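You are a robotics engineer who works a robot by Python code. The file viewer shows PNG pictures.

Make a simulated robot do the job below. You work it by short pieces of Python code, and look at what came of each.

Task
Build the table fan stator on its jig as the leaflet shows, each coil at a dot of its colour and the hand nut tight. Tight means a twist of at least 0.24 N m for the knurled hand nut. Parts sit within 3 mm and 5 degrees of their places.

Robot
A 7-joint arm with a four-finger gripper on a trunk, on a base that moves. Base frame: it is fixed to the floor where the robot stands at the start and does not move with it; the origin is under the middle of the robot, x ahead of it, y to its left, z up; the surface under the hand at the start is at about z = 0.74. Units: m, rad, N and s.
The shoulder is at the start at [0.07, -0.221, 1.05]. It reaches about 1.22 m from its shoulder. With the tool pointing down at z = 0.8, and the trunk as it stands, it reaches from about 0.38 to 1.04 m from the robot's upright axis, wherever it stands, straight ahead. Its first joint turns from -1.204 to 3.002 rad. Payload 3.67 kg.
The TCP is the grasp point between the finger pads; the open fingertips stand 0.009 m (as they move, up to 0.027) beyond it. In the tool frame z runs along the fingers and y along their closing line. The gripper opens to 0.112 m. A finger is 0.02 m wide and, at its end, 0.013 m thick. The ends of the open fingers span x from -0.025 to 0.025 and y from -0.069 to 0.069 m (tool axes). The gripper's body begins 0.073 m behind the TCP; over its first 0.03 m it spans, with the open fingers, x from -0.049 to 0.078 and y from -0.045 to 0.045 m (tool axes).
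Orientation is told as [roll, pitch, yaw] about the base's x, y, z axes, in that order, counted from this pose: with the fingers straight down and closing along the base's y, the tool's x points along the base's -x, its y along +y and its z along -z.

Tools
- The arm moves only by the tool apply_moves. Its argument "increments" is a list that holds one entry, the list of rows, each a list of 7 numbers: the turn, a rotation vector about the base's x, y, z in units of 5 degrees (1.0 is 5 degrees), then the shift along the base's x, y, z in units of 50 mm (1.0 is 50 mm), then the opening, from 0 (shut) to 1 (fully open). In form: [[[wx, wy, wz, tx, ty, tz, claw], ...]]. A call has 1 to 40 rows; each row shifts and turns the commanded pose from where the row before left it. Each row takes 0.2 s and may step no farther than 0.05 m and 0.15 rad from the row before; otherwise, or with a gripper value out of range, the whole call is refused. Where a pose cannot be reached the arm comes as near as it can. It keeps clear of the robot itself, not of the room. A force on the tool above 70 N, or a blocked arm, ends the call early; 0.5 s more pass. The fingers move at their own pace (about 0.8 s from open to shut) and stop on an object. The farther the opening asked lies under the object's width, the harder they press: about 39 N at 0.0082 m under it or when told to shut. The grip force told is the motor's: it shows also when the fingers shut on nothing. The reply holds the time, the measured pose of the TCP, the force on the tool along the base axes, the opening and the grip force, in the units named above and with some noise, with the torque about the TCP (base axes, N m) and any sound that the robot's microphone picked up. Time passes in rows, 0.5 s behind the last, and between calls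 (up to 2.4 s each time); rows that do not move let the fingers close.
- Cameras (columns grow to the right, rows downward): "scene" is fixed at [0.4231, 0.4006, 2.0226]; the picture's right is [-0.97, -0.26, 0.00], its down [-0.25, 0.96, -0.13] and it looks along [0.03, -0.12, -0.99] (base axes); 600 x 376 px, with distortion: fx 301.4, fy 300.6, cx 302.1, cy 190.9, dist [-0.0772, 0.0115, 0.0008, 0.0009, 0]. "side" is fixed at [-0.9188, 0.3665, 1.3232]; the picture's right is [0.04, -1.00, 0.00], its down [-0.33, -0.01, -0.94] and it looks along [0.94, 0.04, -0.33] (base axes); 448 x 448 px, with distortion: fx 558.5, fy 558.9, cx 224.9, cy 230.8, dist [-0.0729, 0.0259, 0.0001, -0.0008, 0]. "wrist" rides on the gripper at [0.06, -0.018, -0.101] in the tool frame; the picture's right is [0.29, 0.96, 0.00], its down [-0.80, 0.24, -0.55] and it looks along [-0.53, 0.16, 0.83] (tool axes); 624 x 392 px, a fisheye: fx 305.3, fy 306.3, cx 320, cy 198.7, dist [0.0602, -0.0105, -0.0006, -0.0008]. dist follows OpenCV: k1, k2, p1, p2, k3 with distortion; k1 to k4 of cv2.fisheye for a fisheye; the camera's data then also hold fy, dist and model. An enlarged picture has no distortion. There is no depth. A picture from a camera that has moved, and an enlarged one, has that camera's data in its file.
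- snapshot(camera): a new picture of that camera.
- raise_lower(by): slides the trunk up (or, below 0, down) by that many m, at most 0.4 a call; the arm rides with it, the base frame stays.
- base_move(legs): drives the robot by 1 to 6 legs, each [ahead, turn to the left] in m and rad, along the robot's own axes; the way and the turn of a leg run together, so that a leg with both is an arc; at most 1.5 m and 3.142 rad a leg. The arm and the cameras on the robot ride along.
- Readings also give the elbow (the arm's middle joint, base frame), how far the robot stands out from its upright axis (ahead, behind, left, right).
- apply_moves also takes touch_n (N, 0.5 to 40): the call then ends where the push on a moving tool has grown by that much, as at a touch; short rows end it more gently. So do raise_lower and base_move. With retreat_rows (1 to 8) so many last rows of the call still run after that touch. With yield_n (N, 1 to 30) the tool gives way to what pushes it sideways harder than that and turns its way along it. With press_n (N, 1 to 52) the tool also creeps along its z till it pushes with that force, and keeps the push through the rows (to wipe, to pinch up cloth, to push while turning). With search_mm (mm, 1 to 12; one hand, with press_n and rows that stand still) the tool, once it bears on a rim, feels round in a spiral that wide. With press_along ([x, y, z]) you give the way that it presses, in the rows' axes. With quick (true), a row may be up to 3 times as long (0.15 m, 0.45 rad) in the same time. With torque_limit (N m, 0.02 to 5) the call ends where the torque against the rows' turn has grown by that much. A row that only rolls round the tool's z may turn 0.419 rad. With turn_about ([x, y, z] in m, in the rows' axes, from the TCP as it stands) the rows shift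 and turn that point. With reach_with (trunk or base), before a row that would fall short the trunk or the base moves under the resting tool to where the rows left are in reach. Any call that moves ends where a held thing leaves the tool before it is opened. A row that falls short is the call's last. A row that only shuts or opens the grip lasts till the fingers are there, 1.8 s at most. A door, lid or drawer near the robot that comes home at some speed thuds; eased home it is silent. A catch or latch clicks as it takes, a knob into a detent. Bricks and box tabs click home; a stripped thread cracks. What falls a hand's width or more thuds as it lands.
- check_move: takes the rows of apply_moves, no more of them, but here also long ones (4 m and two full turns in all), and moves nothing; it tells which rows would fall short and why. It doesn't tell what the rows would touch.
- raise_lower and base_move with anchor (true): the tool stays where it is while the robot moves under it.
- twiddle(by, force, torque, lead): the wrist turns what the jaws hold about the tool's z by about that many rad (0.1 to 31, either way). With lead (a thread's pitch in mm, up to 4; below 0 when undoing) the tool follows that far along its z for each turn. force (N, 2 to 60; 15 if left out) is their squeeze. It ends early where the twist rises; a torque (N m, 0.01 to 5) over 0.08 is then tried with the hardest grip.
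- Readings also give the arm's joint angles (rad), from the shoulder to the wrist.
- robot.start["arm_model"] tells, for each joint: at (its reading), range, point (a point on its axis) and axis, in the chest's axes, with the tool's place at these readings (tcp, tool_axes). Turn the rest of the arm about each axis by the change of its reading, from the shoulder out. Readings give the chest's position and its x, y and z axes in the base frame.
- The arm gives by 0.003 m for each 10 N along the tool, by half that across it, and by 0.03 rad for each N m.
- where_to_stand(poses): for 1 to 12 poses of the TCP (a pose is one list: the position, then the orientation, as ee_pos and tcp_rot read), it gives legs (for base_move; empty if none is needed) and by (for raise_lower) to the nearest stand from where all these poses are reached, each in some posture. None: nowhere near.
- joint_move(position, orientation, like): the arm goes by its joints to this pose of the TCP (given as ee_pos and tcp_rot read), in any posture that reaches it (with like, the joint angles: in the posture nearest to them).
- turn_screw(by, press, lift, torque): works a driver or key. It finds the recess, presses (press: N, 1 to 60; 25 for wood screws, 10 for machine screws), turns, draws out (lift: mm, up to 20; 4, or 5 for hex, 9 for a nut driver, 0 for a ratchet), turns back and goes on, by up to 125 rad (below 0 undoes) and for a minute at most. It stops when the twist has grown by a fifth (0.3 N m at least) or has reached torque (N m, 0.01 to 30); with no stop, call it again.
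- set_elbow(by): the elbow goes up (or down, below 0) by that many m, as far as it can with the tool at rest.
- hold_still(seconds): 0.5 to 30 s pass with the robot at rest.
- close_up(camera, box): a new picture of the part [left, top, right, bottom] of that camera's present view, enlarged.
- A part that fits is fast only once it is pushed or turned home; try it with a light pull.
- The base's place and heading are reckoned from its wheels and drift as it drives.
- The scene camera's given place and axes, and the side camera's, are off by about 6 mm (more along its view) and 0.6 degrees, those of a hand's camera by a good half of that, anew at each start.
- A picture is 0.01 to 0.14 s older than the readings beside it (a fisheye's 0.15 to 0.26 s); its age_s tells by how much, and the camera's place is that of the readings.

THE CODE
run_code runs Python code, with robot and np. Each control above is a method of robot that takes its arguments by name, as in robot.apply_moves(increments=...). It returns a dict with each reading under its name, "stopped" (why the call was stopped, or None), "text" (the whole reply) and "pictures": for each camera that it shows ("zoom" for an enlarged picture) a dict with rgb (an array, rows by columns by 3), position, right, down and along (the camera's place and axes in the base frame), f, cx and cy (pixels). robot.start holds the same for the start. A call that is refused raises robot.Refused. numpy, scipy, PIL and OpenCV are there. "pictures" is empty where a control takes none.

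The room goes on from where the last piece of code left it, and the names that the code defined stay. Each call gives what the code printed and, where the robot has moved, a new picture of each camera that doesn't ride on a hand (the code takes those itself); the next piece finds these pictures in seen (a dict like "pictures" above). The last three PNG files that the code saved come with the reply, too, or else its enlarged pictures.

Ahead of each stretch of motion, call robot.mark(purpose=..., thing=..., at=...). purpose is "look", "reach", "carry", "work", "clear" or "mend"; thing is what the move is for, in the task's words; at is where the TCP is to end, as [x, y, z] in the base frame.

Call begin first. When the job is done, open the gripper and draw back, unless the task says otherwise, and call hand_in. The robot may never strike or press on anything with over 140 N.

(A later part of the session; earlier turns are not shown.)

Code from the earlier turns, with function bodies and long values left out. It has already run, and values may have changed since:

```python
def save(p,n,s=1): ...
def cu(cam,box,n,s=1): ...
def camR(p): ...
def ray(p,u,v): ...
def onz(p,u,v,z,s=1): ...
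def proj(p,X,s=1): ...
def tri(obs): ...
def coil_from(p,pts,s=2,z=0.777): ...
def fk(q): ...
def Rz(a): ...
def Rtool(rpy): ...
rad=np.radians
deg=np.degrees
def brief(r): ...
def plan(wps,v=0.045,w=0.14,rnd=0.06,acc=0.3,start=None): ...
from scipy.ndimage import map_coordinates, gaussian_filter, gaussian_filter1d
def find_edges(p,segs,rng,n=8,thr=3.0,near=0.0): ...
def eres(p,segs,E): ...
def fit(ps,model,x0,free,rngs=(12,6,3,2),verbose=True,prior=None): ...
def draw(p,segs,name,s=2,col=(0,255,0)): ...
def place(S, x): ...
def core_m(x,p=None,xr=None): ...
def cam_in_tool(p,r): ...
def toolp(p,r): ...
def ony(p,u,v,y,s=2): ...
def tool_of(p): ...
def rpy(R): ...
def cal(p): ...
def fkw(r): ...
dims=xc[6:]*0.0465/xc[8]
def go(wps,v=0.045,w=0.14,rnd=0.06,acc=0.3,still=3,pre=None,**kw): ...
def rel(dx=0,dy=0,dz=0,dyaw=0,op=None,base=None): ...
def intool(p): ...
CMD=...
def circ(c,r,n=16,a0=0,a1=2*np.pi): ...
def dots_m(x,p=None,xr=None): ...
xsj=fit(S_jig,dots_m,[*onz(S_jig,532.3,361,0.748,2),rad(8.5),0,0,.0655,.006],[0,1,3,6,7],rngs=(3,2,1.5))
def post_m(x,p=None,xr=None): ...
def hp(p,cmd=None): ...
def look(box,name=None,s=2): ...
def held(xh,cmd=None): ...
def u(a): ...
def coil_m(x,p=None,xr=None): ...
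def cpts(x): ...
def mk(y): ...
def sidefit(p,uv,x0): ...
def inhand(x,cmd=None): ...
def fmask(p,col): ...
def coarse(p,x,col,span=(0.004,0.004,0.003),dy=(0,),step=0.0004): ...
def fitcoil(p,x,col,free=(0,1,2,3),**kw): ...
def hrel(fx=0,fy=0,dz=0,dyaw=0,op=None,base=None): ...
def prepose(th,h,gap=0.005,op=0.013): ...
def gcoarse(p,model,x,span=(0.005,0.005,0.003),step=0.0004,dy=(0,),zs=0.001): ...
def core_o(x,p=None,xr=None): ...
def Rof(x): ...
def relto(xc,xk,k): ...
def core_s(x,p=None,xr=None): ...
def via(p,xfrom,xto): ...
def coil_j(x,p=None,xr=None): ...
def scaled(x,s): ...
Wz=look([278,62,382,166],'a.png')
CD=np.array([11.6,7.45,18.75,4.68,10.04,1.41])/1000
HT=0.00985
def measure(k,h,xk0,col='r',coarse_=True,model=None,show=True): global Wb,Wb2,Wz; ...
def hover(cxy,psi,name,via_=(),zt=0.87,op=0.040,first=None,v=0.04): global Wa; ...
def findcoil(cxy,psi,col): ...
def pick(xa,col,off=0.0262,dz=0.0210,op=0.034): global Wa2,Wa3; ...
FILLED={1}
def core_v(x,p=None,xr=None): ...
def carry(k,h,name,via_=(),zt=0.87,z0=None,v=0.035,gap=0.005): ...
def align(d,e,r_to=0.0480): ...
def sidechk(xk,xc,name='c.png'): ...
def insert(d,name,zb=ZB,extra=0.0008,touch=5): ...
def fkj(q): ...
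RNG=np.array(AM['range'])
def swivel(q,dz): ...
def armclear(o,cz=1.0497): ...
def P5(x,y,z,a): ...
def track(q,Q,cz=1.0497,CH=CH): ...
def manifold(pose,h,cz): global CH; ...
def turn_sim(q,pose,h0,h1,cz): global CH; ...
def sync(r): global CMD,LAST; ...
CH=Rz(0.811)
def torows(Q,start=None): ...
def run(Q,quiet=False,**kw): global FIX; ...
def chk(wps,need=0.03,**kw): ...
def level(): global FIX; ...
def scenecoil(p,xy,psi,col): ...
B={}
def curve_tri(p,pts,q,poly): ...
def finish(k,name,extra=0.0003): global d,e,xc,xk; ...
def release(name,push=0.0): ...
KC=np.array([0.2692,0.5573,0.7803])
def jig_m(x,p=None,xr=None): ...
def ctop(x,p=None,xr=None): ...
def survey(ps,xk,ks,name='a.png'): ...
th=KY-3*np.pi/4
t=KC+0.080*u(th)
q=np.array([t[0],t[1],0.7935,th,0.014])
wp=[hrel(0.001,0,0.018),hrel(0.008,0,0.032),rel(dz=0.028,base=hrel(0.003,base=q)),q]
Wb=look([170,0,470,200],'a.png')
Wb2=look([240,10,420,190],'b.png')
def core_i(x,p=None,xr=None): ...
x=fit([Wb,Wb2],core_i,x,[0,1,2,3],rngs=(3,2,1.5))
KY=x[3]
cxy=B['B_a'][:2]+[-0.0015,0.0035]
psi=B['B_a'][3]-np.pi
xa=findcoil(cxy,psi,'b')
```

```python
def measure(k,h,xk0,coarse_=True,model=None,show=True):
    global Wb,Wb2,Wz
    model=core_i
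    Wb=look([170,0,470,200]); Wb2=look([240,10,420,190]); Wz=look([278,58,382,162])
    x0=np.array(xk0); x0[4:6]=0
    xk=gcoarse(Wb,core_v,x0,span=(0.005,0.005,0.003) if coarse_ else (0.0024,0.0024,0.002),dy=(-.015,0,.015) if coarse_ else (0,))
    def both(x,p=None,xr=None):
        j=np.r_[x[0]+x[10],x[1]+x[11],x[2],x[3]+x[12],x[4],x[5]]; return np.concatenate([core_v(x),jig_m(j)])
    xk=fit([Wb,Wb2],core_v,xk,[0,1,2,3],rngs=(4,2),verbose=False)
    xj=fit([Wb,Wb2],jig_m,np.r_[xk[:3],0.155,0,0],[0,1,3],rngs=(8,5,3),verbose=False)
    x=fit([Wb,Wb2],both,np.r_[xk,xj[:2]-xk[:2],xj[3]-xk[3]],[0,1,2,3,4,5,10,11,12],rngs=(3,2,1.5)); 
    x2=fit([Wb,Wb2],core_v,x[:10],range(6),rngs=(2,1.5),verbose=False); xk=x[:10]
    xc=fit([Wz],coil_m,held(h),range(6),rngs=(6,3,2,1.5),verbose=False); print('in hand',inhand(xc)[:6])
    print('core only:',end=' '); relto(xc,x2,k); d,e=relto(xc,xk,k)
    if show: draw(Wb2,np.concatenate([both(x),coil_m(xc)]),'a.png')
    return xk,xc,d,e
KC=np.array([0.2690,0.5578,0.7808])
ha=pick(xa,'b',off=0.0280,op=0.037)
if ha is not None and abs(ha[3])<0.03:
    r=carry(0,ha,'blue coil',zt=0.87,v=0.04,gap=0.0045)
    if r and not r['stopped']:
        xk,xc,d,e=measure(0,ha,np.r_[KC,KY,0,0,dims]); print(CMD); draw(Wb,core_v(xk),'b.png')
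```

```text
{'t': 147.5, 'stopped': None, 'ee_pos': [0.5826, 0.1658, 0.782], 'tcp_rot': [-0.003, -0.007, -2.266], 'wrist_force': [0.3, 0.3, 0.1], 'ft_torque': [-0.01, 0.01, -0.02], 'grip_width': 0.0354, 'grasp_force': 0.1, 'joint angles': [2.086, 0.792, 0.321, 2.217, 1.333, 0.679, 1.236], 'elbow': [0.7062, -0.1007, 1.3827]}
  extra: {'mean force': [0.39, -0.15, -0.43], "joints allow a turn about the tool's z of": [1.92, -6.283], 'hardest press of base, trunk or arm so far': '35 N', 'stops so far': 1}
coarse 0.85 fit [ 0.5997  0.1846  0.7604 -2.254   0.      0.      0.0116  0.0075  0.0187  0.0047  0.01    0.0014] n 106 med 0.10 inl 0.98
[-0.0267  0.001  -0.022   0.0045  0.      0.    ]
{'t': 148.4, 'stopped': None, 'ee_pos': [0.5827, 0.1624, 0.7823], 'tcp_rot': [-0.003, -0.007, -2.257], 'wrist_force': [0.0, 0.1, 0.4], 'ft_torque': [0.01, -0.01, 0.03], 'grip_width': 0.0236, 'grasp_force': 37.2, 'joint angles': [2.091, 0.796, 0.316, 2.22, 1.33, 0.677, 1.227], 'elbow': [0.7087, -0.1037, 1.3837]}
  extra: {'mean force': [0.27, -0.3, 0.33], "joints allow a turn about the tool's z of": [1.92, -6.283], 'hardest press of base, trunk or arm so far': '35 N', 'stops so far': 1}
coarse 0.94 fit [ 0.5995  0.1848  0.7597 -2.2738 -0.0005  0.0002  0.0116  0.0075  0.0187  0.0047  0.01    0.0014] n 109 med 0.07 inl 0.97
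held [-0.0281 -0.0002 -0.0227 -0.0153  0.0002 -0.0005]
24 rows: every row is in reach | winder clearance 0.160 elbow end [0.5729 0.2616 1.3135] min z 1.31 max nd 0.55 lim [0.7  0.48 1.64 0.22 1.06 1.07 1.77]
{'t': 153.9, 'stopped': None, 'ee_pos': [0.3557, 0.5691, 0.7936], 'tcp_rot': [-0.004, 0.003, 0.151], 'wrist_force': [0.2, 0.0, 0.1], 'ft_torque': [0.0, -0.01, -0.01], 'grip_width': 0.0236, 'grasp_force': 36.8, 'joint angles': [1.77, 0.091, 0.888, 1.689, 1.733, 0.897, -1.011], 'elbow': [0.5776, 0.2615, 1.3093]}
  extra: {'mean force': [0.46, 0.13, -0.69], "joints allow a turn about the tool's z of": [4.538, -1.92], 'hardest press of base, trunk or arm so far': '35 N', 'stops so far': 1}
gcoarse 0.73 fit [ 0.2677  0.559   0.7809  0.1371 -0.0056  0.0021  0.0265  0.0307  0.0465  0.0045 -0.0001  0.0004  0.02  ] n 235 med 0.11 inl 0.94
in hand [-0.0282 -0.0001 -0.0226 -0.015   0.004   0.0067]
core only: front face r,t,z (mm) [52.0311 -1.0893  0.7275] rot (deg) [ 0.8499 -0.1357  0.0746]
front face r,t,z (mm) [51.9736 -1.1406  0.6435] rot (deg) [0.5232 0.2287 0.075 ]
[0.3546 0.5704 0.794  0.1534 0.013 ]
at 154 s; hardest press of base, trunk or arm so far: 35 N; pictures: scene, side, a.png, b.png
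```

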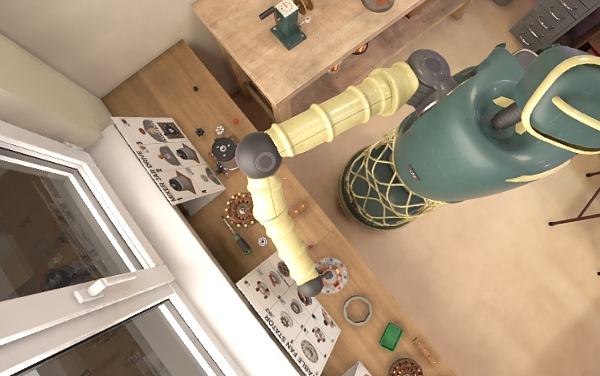

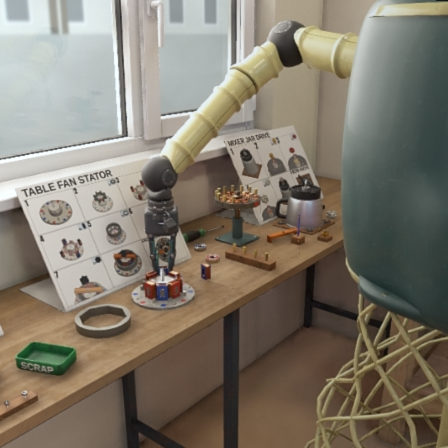

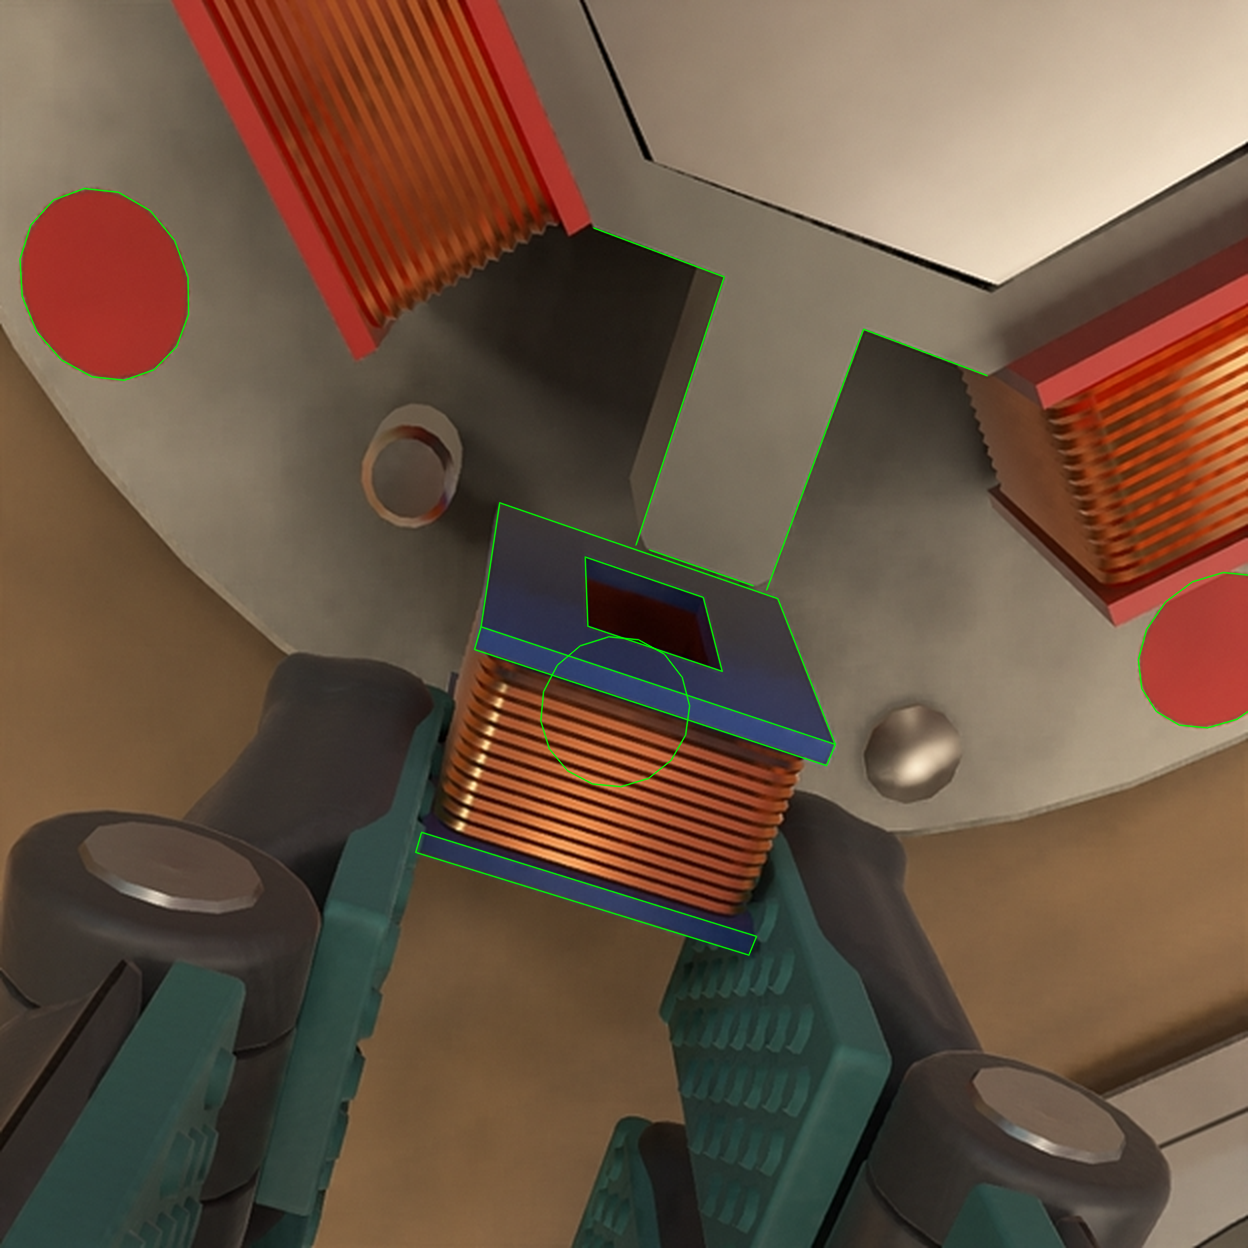

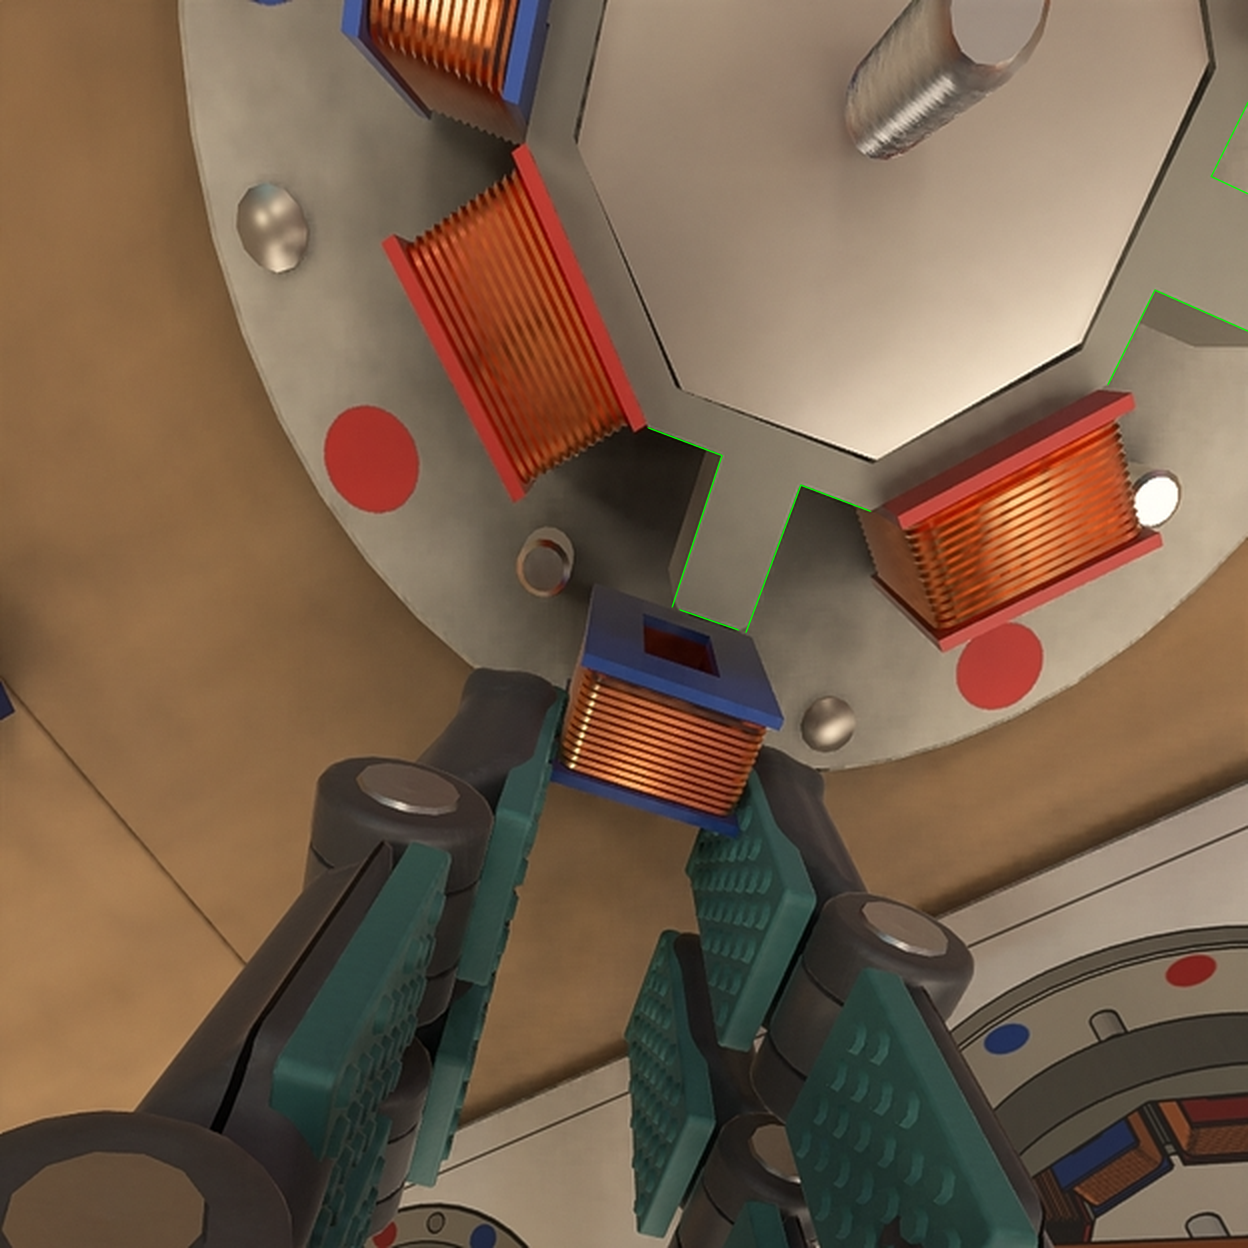

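```python
def trel(k,dr,dt,dz):
    v=Rz(xk[3]+k*np.pi/4)@[dr,dt,dz]; return rel(*v)
def finish(k,name,extra=0.0007):
    global xk,xc,d,e
    if abs(d[1])>0.0005 or abs(d[2]-0.0002)>0.0005:
        r=go([trel(k,-(d[0]-0.0486),-0.8*d[1],0.7*(0.0002-d[2]))],v=0.003,acc=0.6,still=2); xk,xc,d,e=measure(k,ha,xk,coarse_=False)
    if abs(d[1])<0.0012 and abs(d[2]-0.0002)<0.001:
        q1=trel(k,-max(0,d[0]-0.0474),-d[1],0.0002-d[2]); q2=trel(k,-(d[0]-0.0306+extra),-d[1],0.0002-d[2])
        robot.mark(purpose='work',thing=name,at=list(q2[:3]))
        run(np.vstack([q1,plan([q2],v=0.002,acc=0.3,start=q1),q2,q2]),touch_n=5.5); xk,xc,d,e=measure(k,ha,xk)
    else: print('not inserted')
finish(0,'blue coil')
```

```text
{'t': 155.0, 'stopped': None, 'ee_pos': [0.3511, 0.5709, 0.7955], 'tcp_rot': [-0.004, 0.003, 0.151], 'wrist_force': [-0.1, 0.6, 0.0], 'ft_torque': [0.0, 0.0, 0.02], 'grip_width': 0.0236, 'grasp_force': 37.0, 'joint angles': [1.77, 0.084, 0.89, 1.688, 1.733, 0.899, -1.005], 'elbow': [0.5737, 0.2623, 1.309]}
  extra: {'mean force': [-0.64, 0.03, -0.2], "joints allow a turn about the tool's z of": [4.538, -1.92], 'hardest press of base, trunk or arm so far': '35 N', 'stops so far': 1}
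gcoarse 0.76 fit [ 0.2691  0.558   0.7796  0.138   0.0007 -0.0031  0.0265  0.0307  0.0465  0.0045 -0.0002  0.0001  0.0209] n 265 med 0.13 inl 0.94
in hand [-0.0282 -0.0002 -0.0225 -0.015   0.0035  0.0059]
core only: front face r,t,z (mm) [47.3935  0.8432  1.0881] rot (deg) [0.4429 0.5133 0.0426]
front face r,t,z (mm) [47.3696  0.7692  1.298 ] rot (deg) [0.1744 0.5225 0.0178]
not inserted
at 155 s; hardest press of base, trunk or arm so far: 35 N; pictures: scene, side, a.png
```

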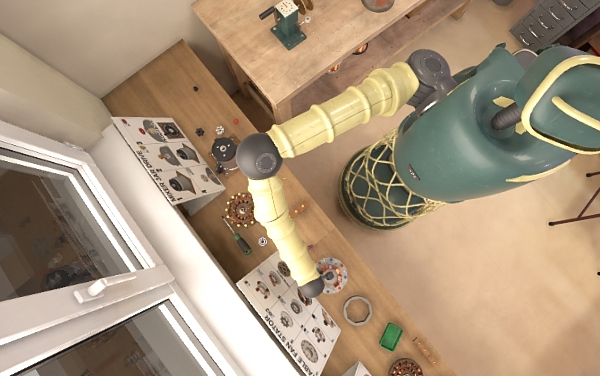

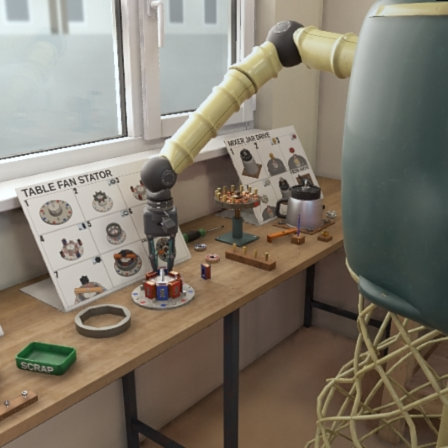

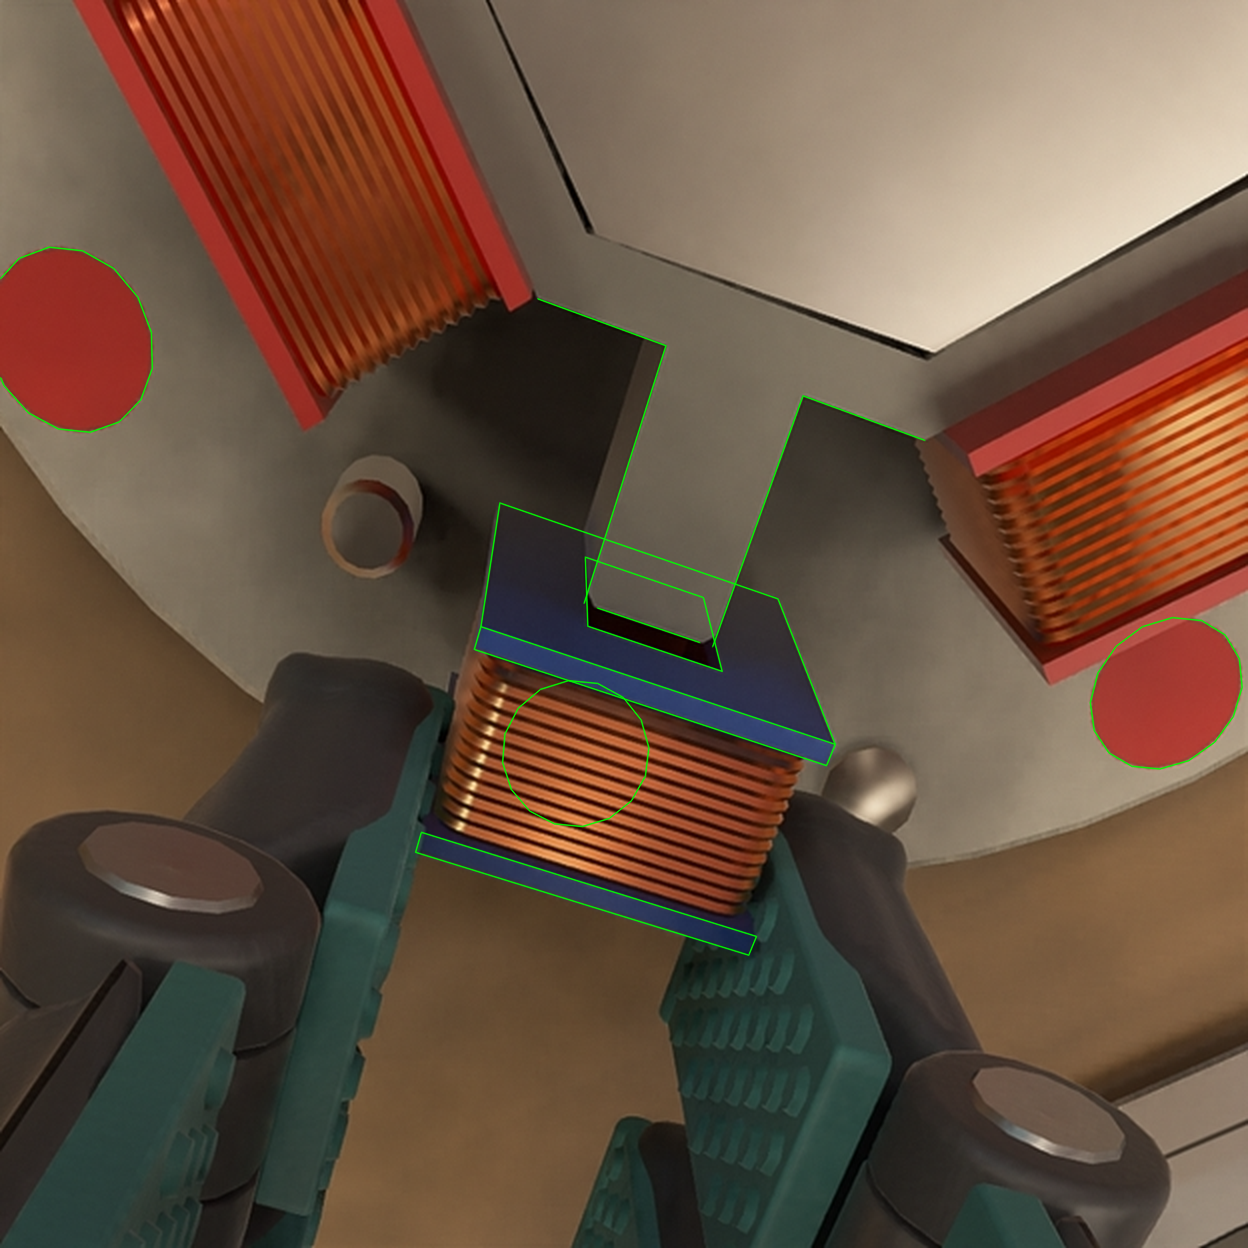

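```python
def slide(k,name,gt=0.8,gz=0.85,extra=0.0007):
    global xk,xc,d,e
    dt=-gt*d[1]; dz=gz*(0.0002-d[2])
    q1=trel(k,-max(0,d[0]-0.0474),dt,dz); q2=trel(k,-(d[0]-0.0306+extra),dt,dz)
    robot.mark(purpose='work',thing=name,at=list(q2[:3]))
    run(np.vstack([q1,plan([q2],v=0.002,acc=0.3,start=q1),q2,q2]),touch_n=5.5); xk,xc,d,e=measure(k,ha,xk)
slide(0,'blue coil')
```

```text
{'t': 158.2, 'stopped': None, 'ee_pos': [0.3355, 0.5671, 0.7952], 'tcp_rot': [-0.001, -0.001, 0.154], 'wrist_force': [0.5, -0.5, -2.6], 'ft_torque': [0.02, -0.07, 0.04], 'grip_width': 0.0236, 'grasp_force': 36.4, 'joint angles': [1.773, 0.065, 0.892, 1.703, 1.723, 0.897, -0.969], 'elbow': [0.5689, 0.2698, 1.315]}
  extra: {'mean force': [0.42, 0.16, -2.06], "joints allow a turn about the tool's z of": [4.363, -1.92], 'hardest press of base, trunk or arm so far': '35 N', 'stops so far': 1}
gcoarse 0.49 fit [ 0.2671  0.5573  0.779   0.1505  0.0021 -0.004   0.0265  0.0307  0.0465  0.0045  0.0001  0.      0.008 ] n 273 med 0.13 inl 0.95
in hand [-0.0283 -0.0003 -0.0225 -0.0171 -0.0043  0.0075]
core only: front face r,t,z (mm) [31.8427  0.1181  0.8033] rot (deg) [-0.4737  1.0509 -0.7445]
front face r,t,z (mm) [31.8529  0.07    1.0073] rot (deg) [-0.3397  0.6746 -0.8101]
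at 158 s; hardest press of base, trunk or arm so far: 35 N; pictures: scene, side, a.png
```

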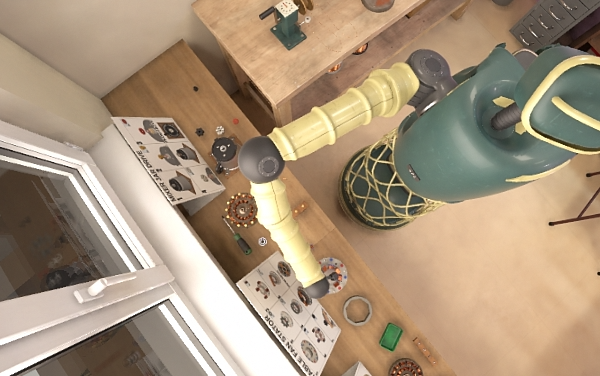

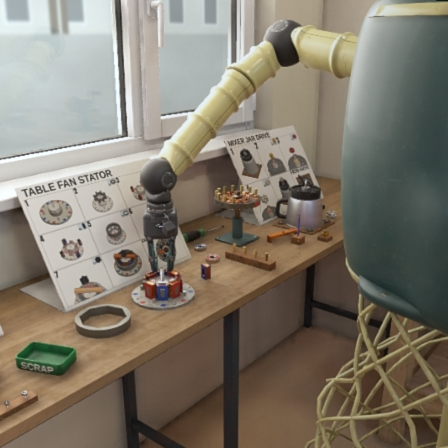

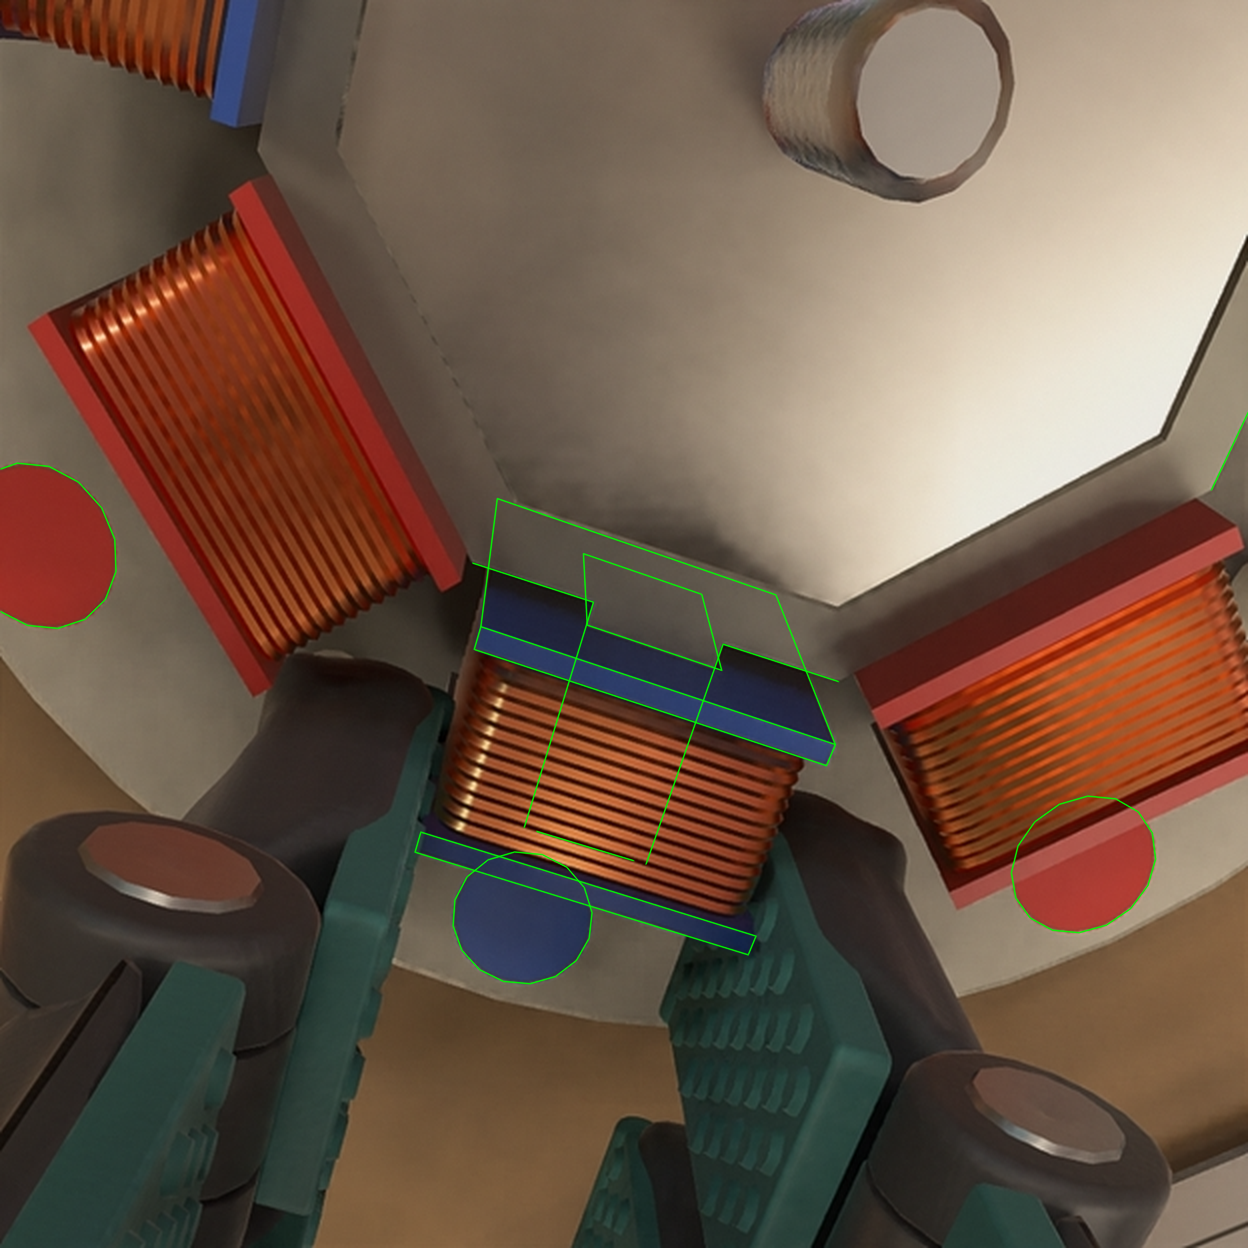

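```python
q=trel(0,-0.0014,0,-0.0006); r=run(np.array([(q+CMD)/2,q,q]))
xk,xc,d,e=measure(0,ha,xk)
cz=LAST['chest position'][2]
for a1 in (124.4,-55.6):
    t=np.r_[0.3755,0.4635,0]+0.028*u(rad(a1))
    W_=np.array([P5(CMD[0],CMD[1],.86,9),P5(t[0],t[1],.86,a1),P5(t[0],t[1],.781,a1),P5(t[0],t[1],.87,a1),P5(.256,.644,.87,99),P5(.256,.644,.793,99),P5(.259,.623,.793,99)])
    o=track(LAST['joint angles'],plan(W_),cz=cz,CH=CH); print(np.minimum(o[:,:7]-RNG[:,0],RNG[:,1]-o[:,:7]).min(0).round(2),o[-1]); print(robot.check_move(increments=[torows(W_)])['text'])
```

```text
{'t': 158.9, 'stopped': None, 'ee_pos': [0.334, 0.5676, 0.7926], 'tcp_rot': [-0.001, 0.0, 0.153], 'wrist_force': [1.8, 0.2, 1.6], 'ft_torque': [0.02, -0.05, 0.01], 'grip_width': 0.0236, 'grasp_force': 36.7, 'joint angles': [1.772, 0.063, 0.892, 1.703, 1.721, 0.897, -0.967], 'elbow': [0.5661, 0.2654, 1.3138]}
  extra: {"joints allow a turn about the tool's z of": [4.363, -1.92], 'hardest press of base, trunk or arm so far': '35 N', 'stops so far': 1}
gcoarse 0.49 fit [ 0.2671  0.5573  0.7787  0.1501  0.0002 -0.0017  0.0265  0.0307  0.0465  0.0045  0.0001  0.0001  0.008 ] n 274 med 0.13 inl 0.93
in hand [-0.0284 -0.0002 -0.0224 -0.0145  0.0028  0.013 ]
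core only: front face r,t,z (mm) [30.312   0.2496  0.0465] rot (deg) [ 0.3783  2.4178 -0.4098]
front face r,t,z (mm) [30.3969  0.115   0.9154] rot (deg) [ 0.1548  0.8409 -0.6454]
[1.13 0.33 1.51 0.59 1.09 0.95 0.1 ] [ 1.69   -0.0539  0.9952  1.5747  1.7106  0.9928 -2.5066  0.5217  0.3128  1.2724]
every row is in reach
[0.99 0.34 1.49 0.5  1.09 0.93 0.47] [ 1.6675 -0.0398  1.0226  1.5747  1.6819  1.0211 -2.5024  0.5276  0.3092  1.2617]
every row is in reach
at 159 s; hardest press of base, trunk or arm so far: 35 N; pictures: scene, side, a.png
```

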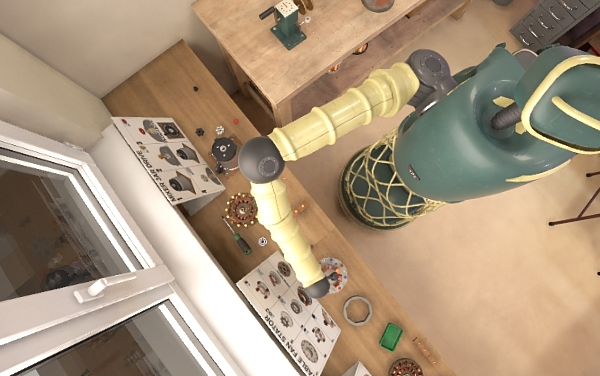

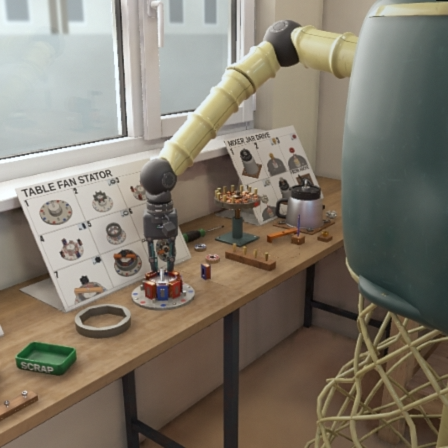

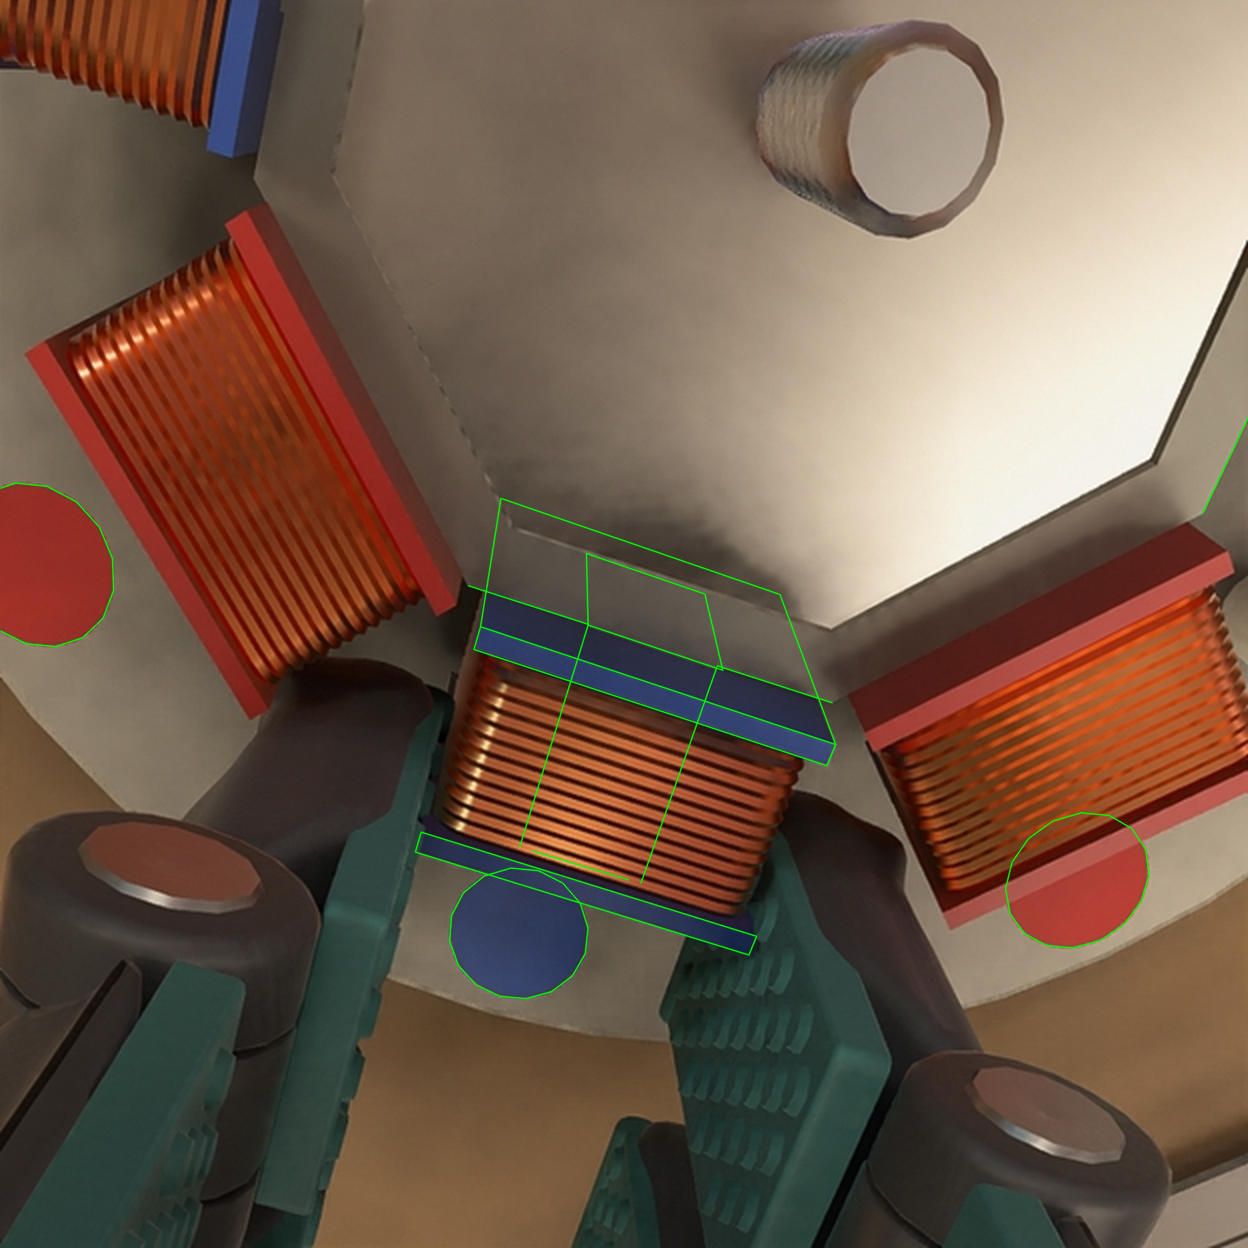

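```python
FILLED.add(0); KY=0.150; KC=np.array([0.2680,0.5578,0.7797])
robot.mark(purpose='clear',thing='blue coil',at=[CMD[0],CMD[1],0.85])
r=run(np.array([rel(op=0.0272)]))
cxy=np.array([0.3750,0.4635]); psi=rad(124.0)
hover(cxy,psi,('blue coil','blue coil'),first=[hrel(0.001,0,0.02),hrel(0.004,0,0.055)],zt=0.85,op=0.038,v=0.03)
xa=findcoil(cxy,psi,'b')
Dj=cu('side',[126,248,200,322],'c.png',2)
```

```text
{'t': 159.5, 'stopped': None, 'ee_pos': [0.3335, 0.5683, 0.7927], 'tcp_rot': [-0.001, 0.0, 0.153], 'wrist_force': [0.2, -1.0, -0.2], 'ft_torque': [0.02, -0.01, -0.01], 'grip_width': 0.0273, 'grasp_force': 0.2, 'joint angles': [1.772, 0.063, 0.892, 1.703, 1.721, 0.895, -0.965], 'elbow': [0.5661, 0.2654, 1.3138]}
  extra: {'mean force': [0.73, 0.32, 0.77], "joints allow a turn about the tool's z of": [4.363, -1.92], 'hardest press of base, trunk or arm so far': '35 N', 'stops so far': 1}
20 rows: every row is in reach | winder clearance 0.287 elbow end [0.6281 0.1942 1.3205] min z 1.31 max nd 0.55 lim [1.14 0.47 1.61 0.58 1.1  1.03 0.1 ]
{'t': 164.2, 'stopped': None, 'ee_pos': [0.3605, 0.4828, 0.8223], 'tcp_rot': [0.002, 0.002, 2.163], 'wrist_force': [-0.3, 0.4, 1.0], 'ft_torque': [0.02, 0.0, 0.01], 'grip_width': 0.0364, 'grasp_force': 0.2, 'joint angles': [1.796, 0.25, 0.929, 1.925, 1.59, 0.949, -2.894], 'elbow': [0.6271, 0.1957, 1.3218]}
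  extra: {'mean force': [0.06, -0.2, -0.07], "joints allow a turn about the tool's z of": [5.934, 0.0], 'hardest press of base, trunk or arm so far': '35 N', 'stops so far': 1}
coarse 0.44 fit [0.377  0.465  0.7607 2.1717 0.     0.     0.0116 0.0075 0.0187 0.0047 0.01   0.0014] n 99 med 0.08 inl 1.00
at 164 s; hardest press of base, trunk or arm so far: 35 N; pictures: scene, side, b.png, a.png, c.png
```

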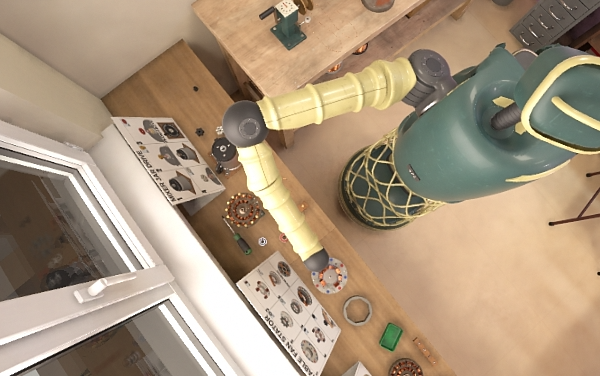

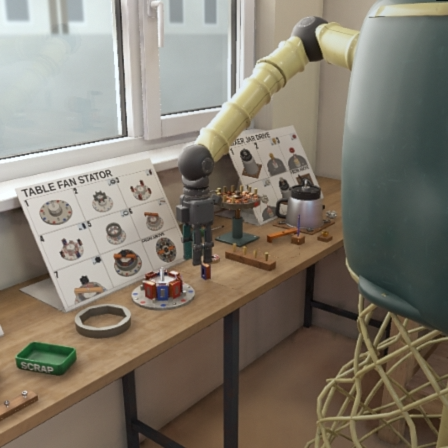

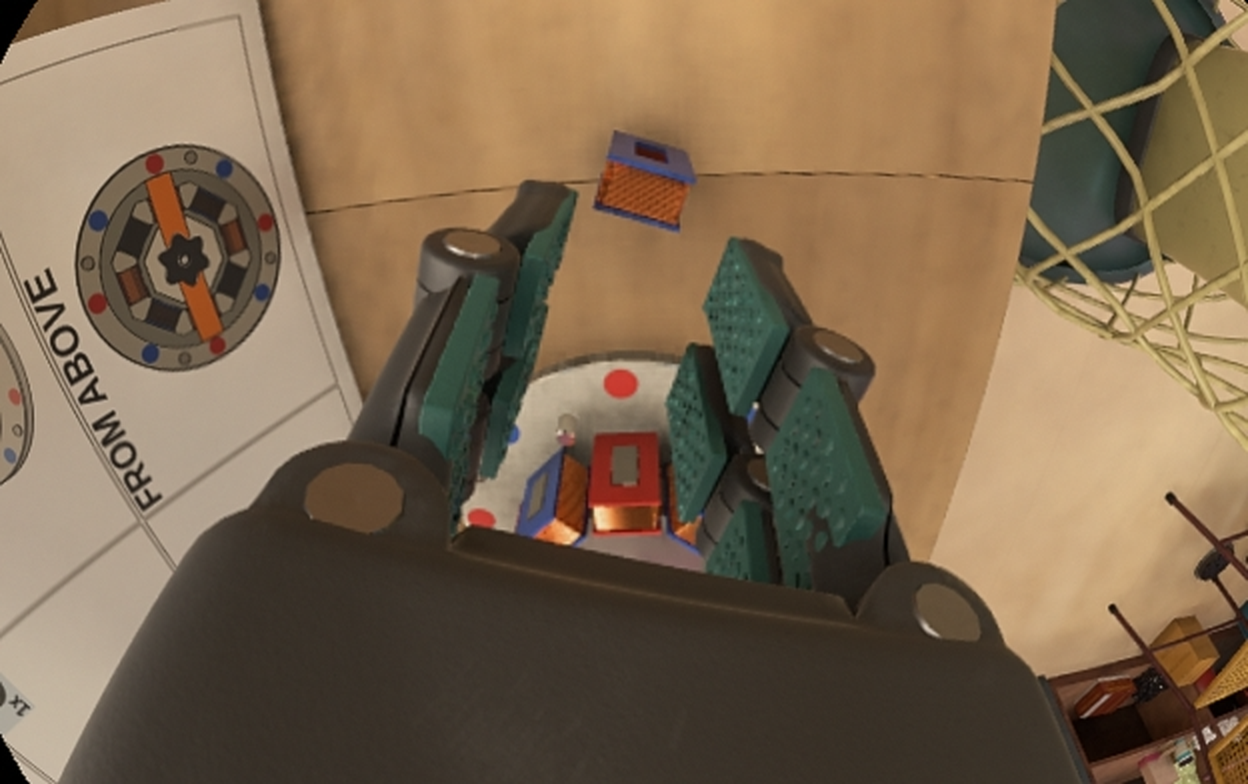

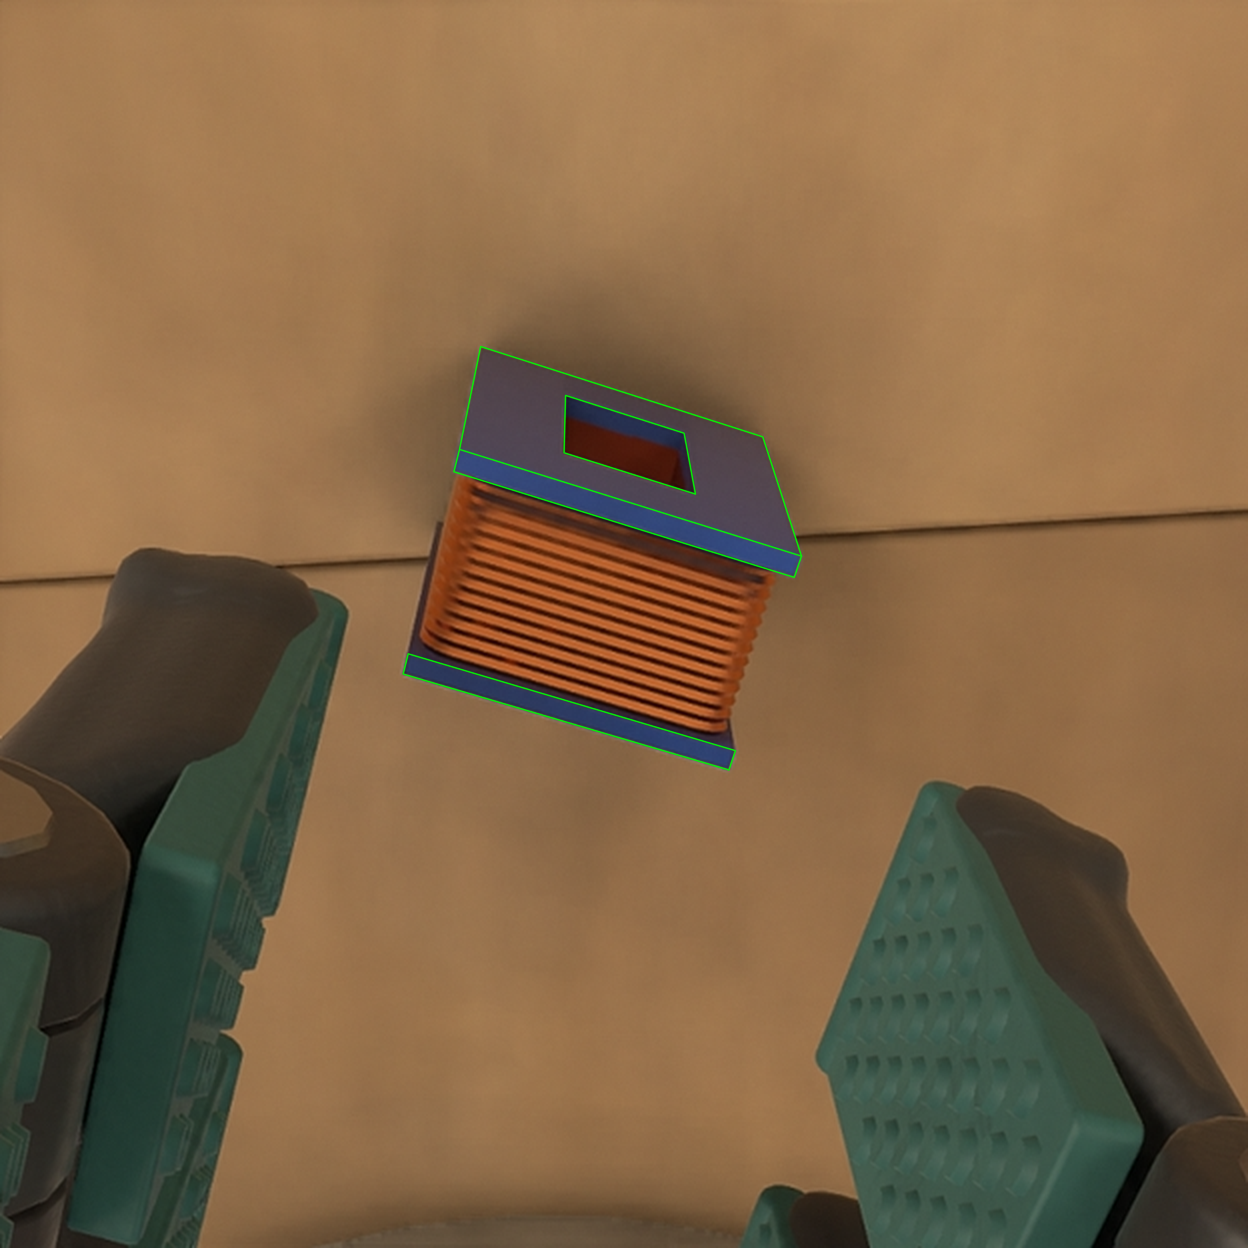

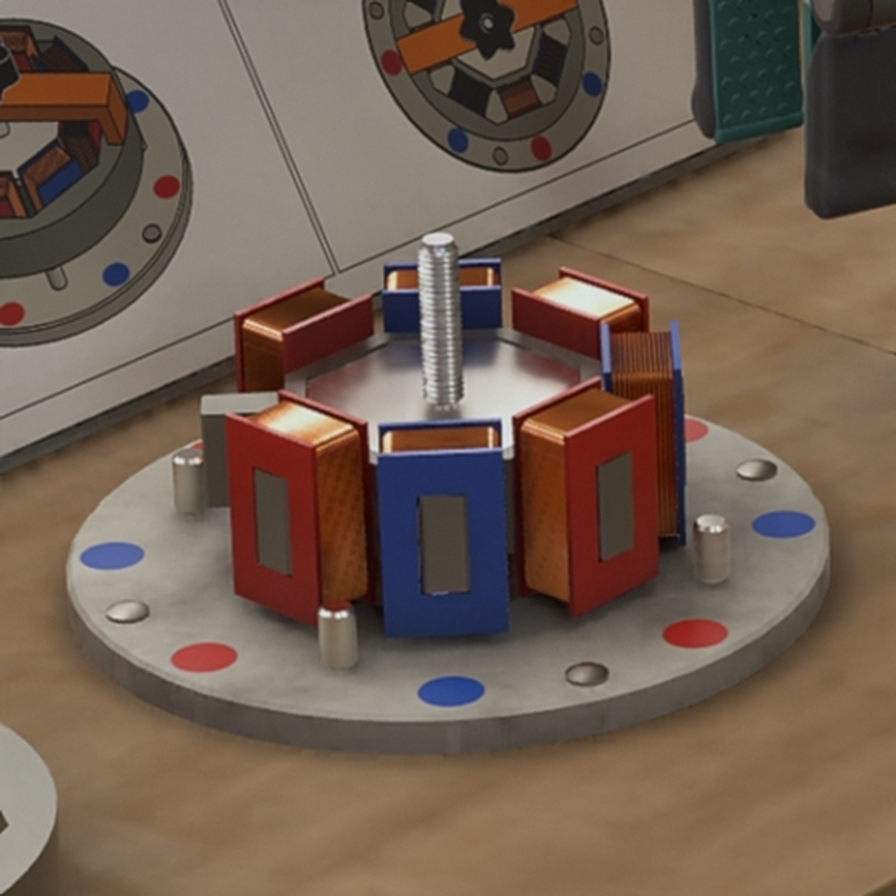

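```python
ha=pick(xa,'b',off=0.0280,op=0.038)
if ha is not None and abs(ha[3])<0.03:
    r=carry(2,ha,'blue coil',zt=0.875,v=0.035,gap=0.0045)
    if r and not r['stopped']:
        xk,xc,d,e=measure(2,ha,np.r_[KC,KY,0,0,dims]); print(CMD); draw(Wb,core_v(xk),'b.png')
```

```text
{'t': 165.7, 'stopped': None, 'ee_pos': [0.3627, 0.487, 0.7829], 'tcp_rot': [0.003, 0.0, 2.172], 'wrist_force': [-0.6, 0.3, -0.3], 'ft_torque': [0.04, -0.01, -0.01], 'grip_width': 0.0364, 'grasp_force': 0.0, 'joint angles': [1.745, 0.225, 0.901, 1.883, 1.55, 0.92, -2.896], 'elbow': [0.6212, 0.2091, 1.2982]}
  extra: {'mean force': [-0.13, -0.41, -0.13], "joints allow a turn about the tool's z of": [5.934, 0.0], 'hardest press of base, trunk or arm so far': '35 N', 'stops so far': 1}
coarse 0.53 fit [0.3761 0.4651 0.7586 2.1706 0.     0.     0.0116 0.0075 0.0187 0.0047 0.01   0.0014] n 106 med 0.10 inl 0.98
[-0.0274  0.0007 -0.0231 -0.0011  0.      0.    ]
{'t': 166.9, 'stopped': None, 'ee_pos': [0.3609, 0.4878, 0.7833], 'tcp_rot': [0.003, 0.0, 2.172], 'wrist_force': [-0.6, 0.6, -0.6], 'ft_torque': [-0.01, -0.03, -0.01], 'grip_width': 0.0235, 'grasp_force': 34.4, 'joint angles': [1.744, 0.223, 0.901, 1.883, 1.548, 0.92, -2.892], 'elbow': [0.6232, 0.2075, 1.2955]}
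  extra: {'mean force': [-0.11, 0.0, -0.18], "joints allow a turn about the tool's z of": [5.934, 0.0], 'hardest press of base, trunk or arm so far': '35 N', 'stops so far': 1}
coarse 0.48 fit [0.3767 0.4647 0.7587 2.1734 0.002  0.0033 0.0116 0.0075 0.0187 0.0047 0.01   0.0014] n 106 med 0.07 inl 0.99
held [-0.0287 -0.0002 -0.0229  0.0018  0.0016 -0.0035]
13 rows: every row is in reach | winder clearance 0.287 elbow end [0.5074 0.3234 1.2701] min z 1.27 max nd 0.56 lim [1.12 0.31 1.51 0.58 1.06 0.95 0.09]
{'t': 170.2, 'stopped': None, 'ee_pos': [0.2552, 0.6444, 0.7923], 'tcp_rot': [0.001, -0.003, 1.713], 'wrist_force': [0.9, -0.5, -0.6], 'ft_torque': [0.01, 0.0, -0.02], 'grip_width': 0.0235, 'grasp_force': 35.1, 'joint angles': [1.689, -0.089, 0.99, 1.513, 1.749, 0.991, -2.529], 'elbow': [0.5073, 0.3237, 1.2715]}
  extra: {'mean force': [0.0, -0.05, -0.85], "joints allow a turn about the tool's z of": [4.189, -0.349], 'hardest press of base, trunk or arm so far': '35 N', 'stops so far': 1}
gcoarse 0.87 fit [ 0.2687  0.5571  0.7808  0.1571 -0.013  -0.0042  0.0265  0.0307  0.0465  0.0045 -0.0001  0.0002  0.0044] n 207 med 0.12 inl 0.91
in hand [-0.0286 -0.0002 -0.023   0.0015  0.0012 -0.0042]
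core only: front face r,t,z (mm) [51.9376  0.3125 -0.0747] rot (deg) [ 0.5874 -0.9575 -0.3938]
front face r,t,z (mm) [51.9473  0.2374 -0.0569] rot (deg) [ 0.187  -1.0165 -0.4164]
[0.2548 0.6439 0.7932 1.719  0.013 ]
at 170 s; hardest press of base, trunk or arm so far: 35 N; pictures: scene, side, a.png, b.png
```

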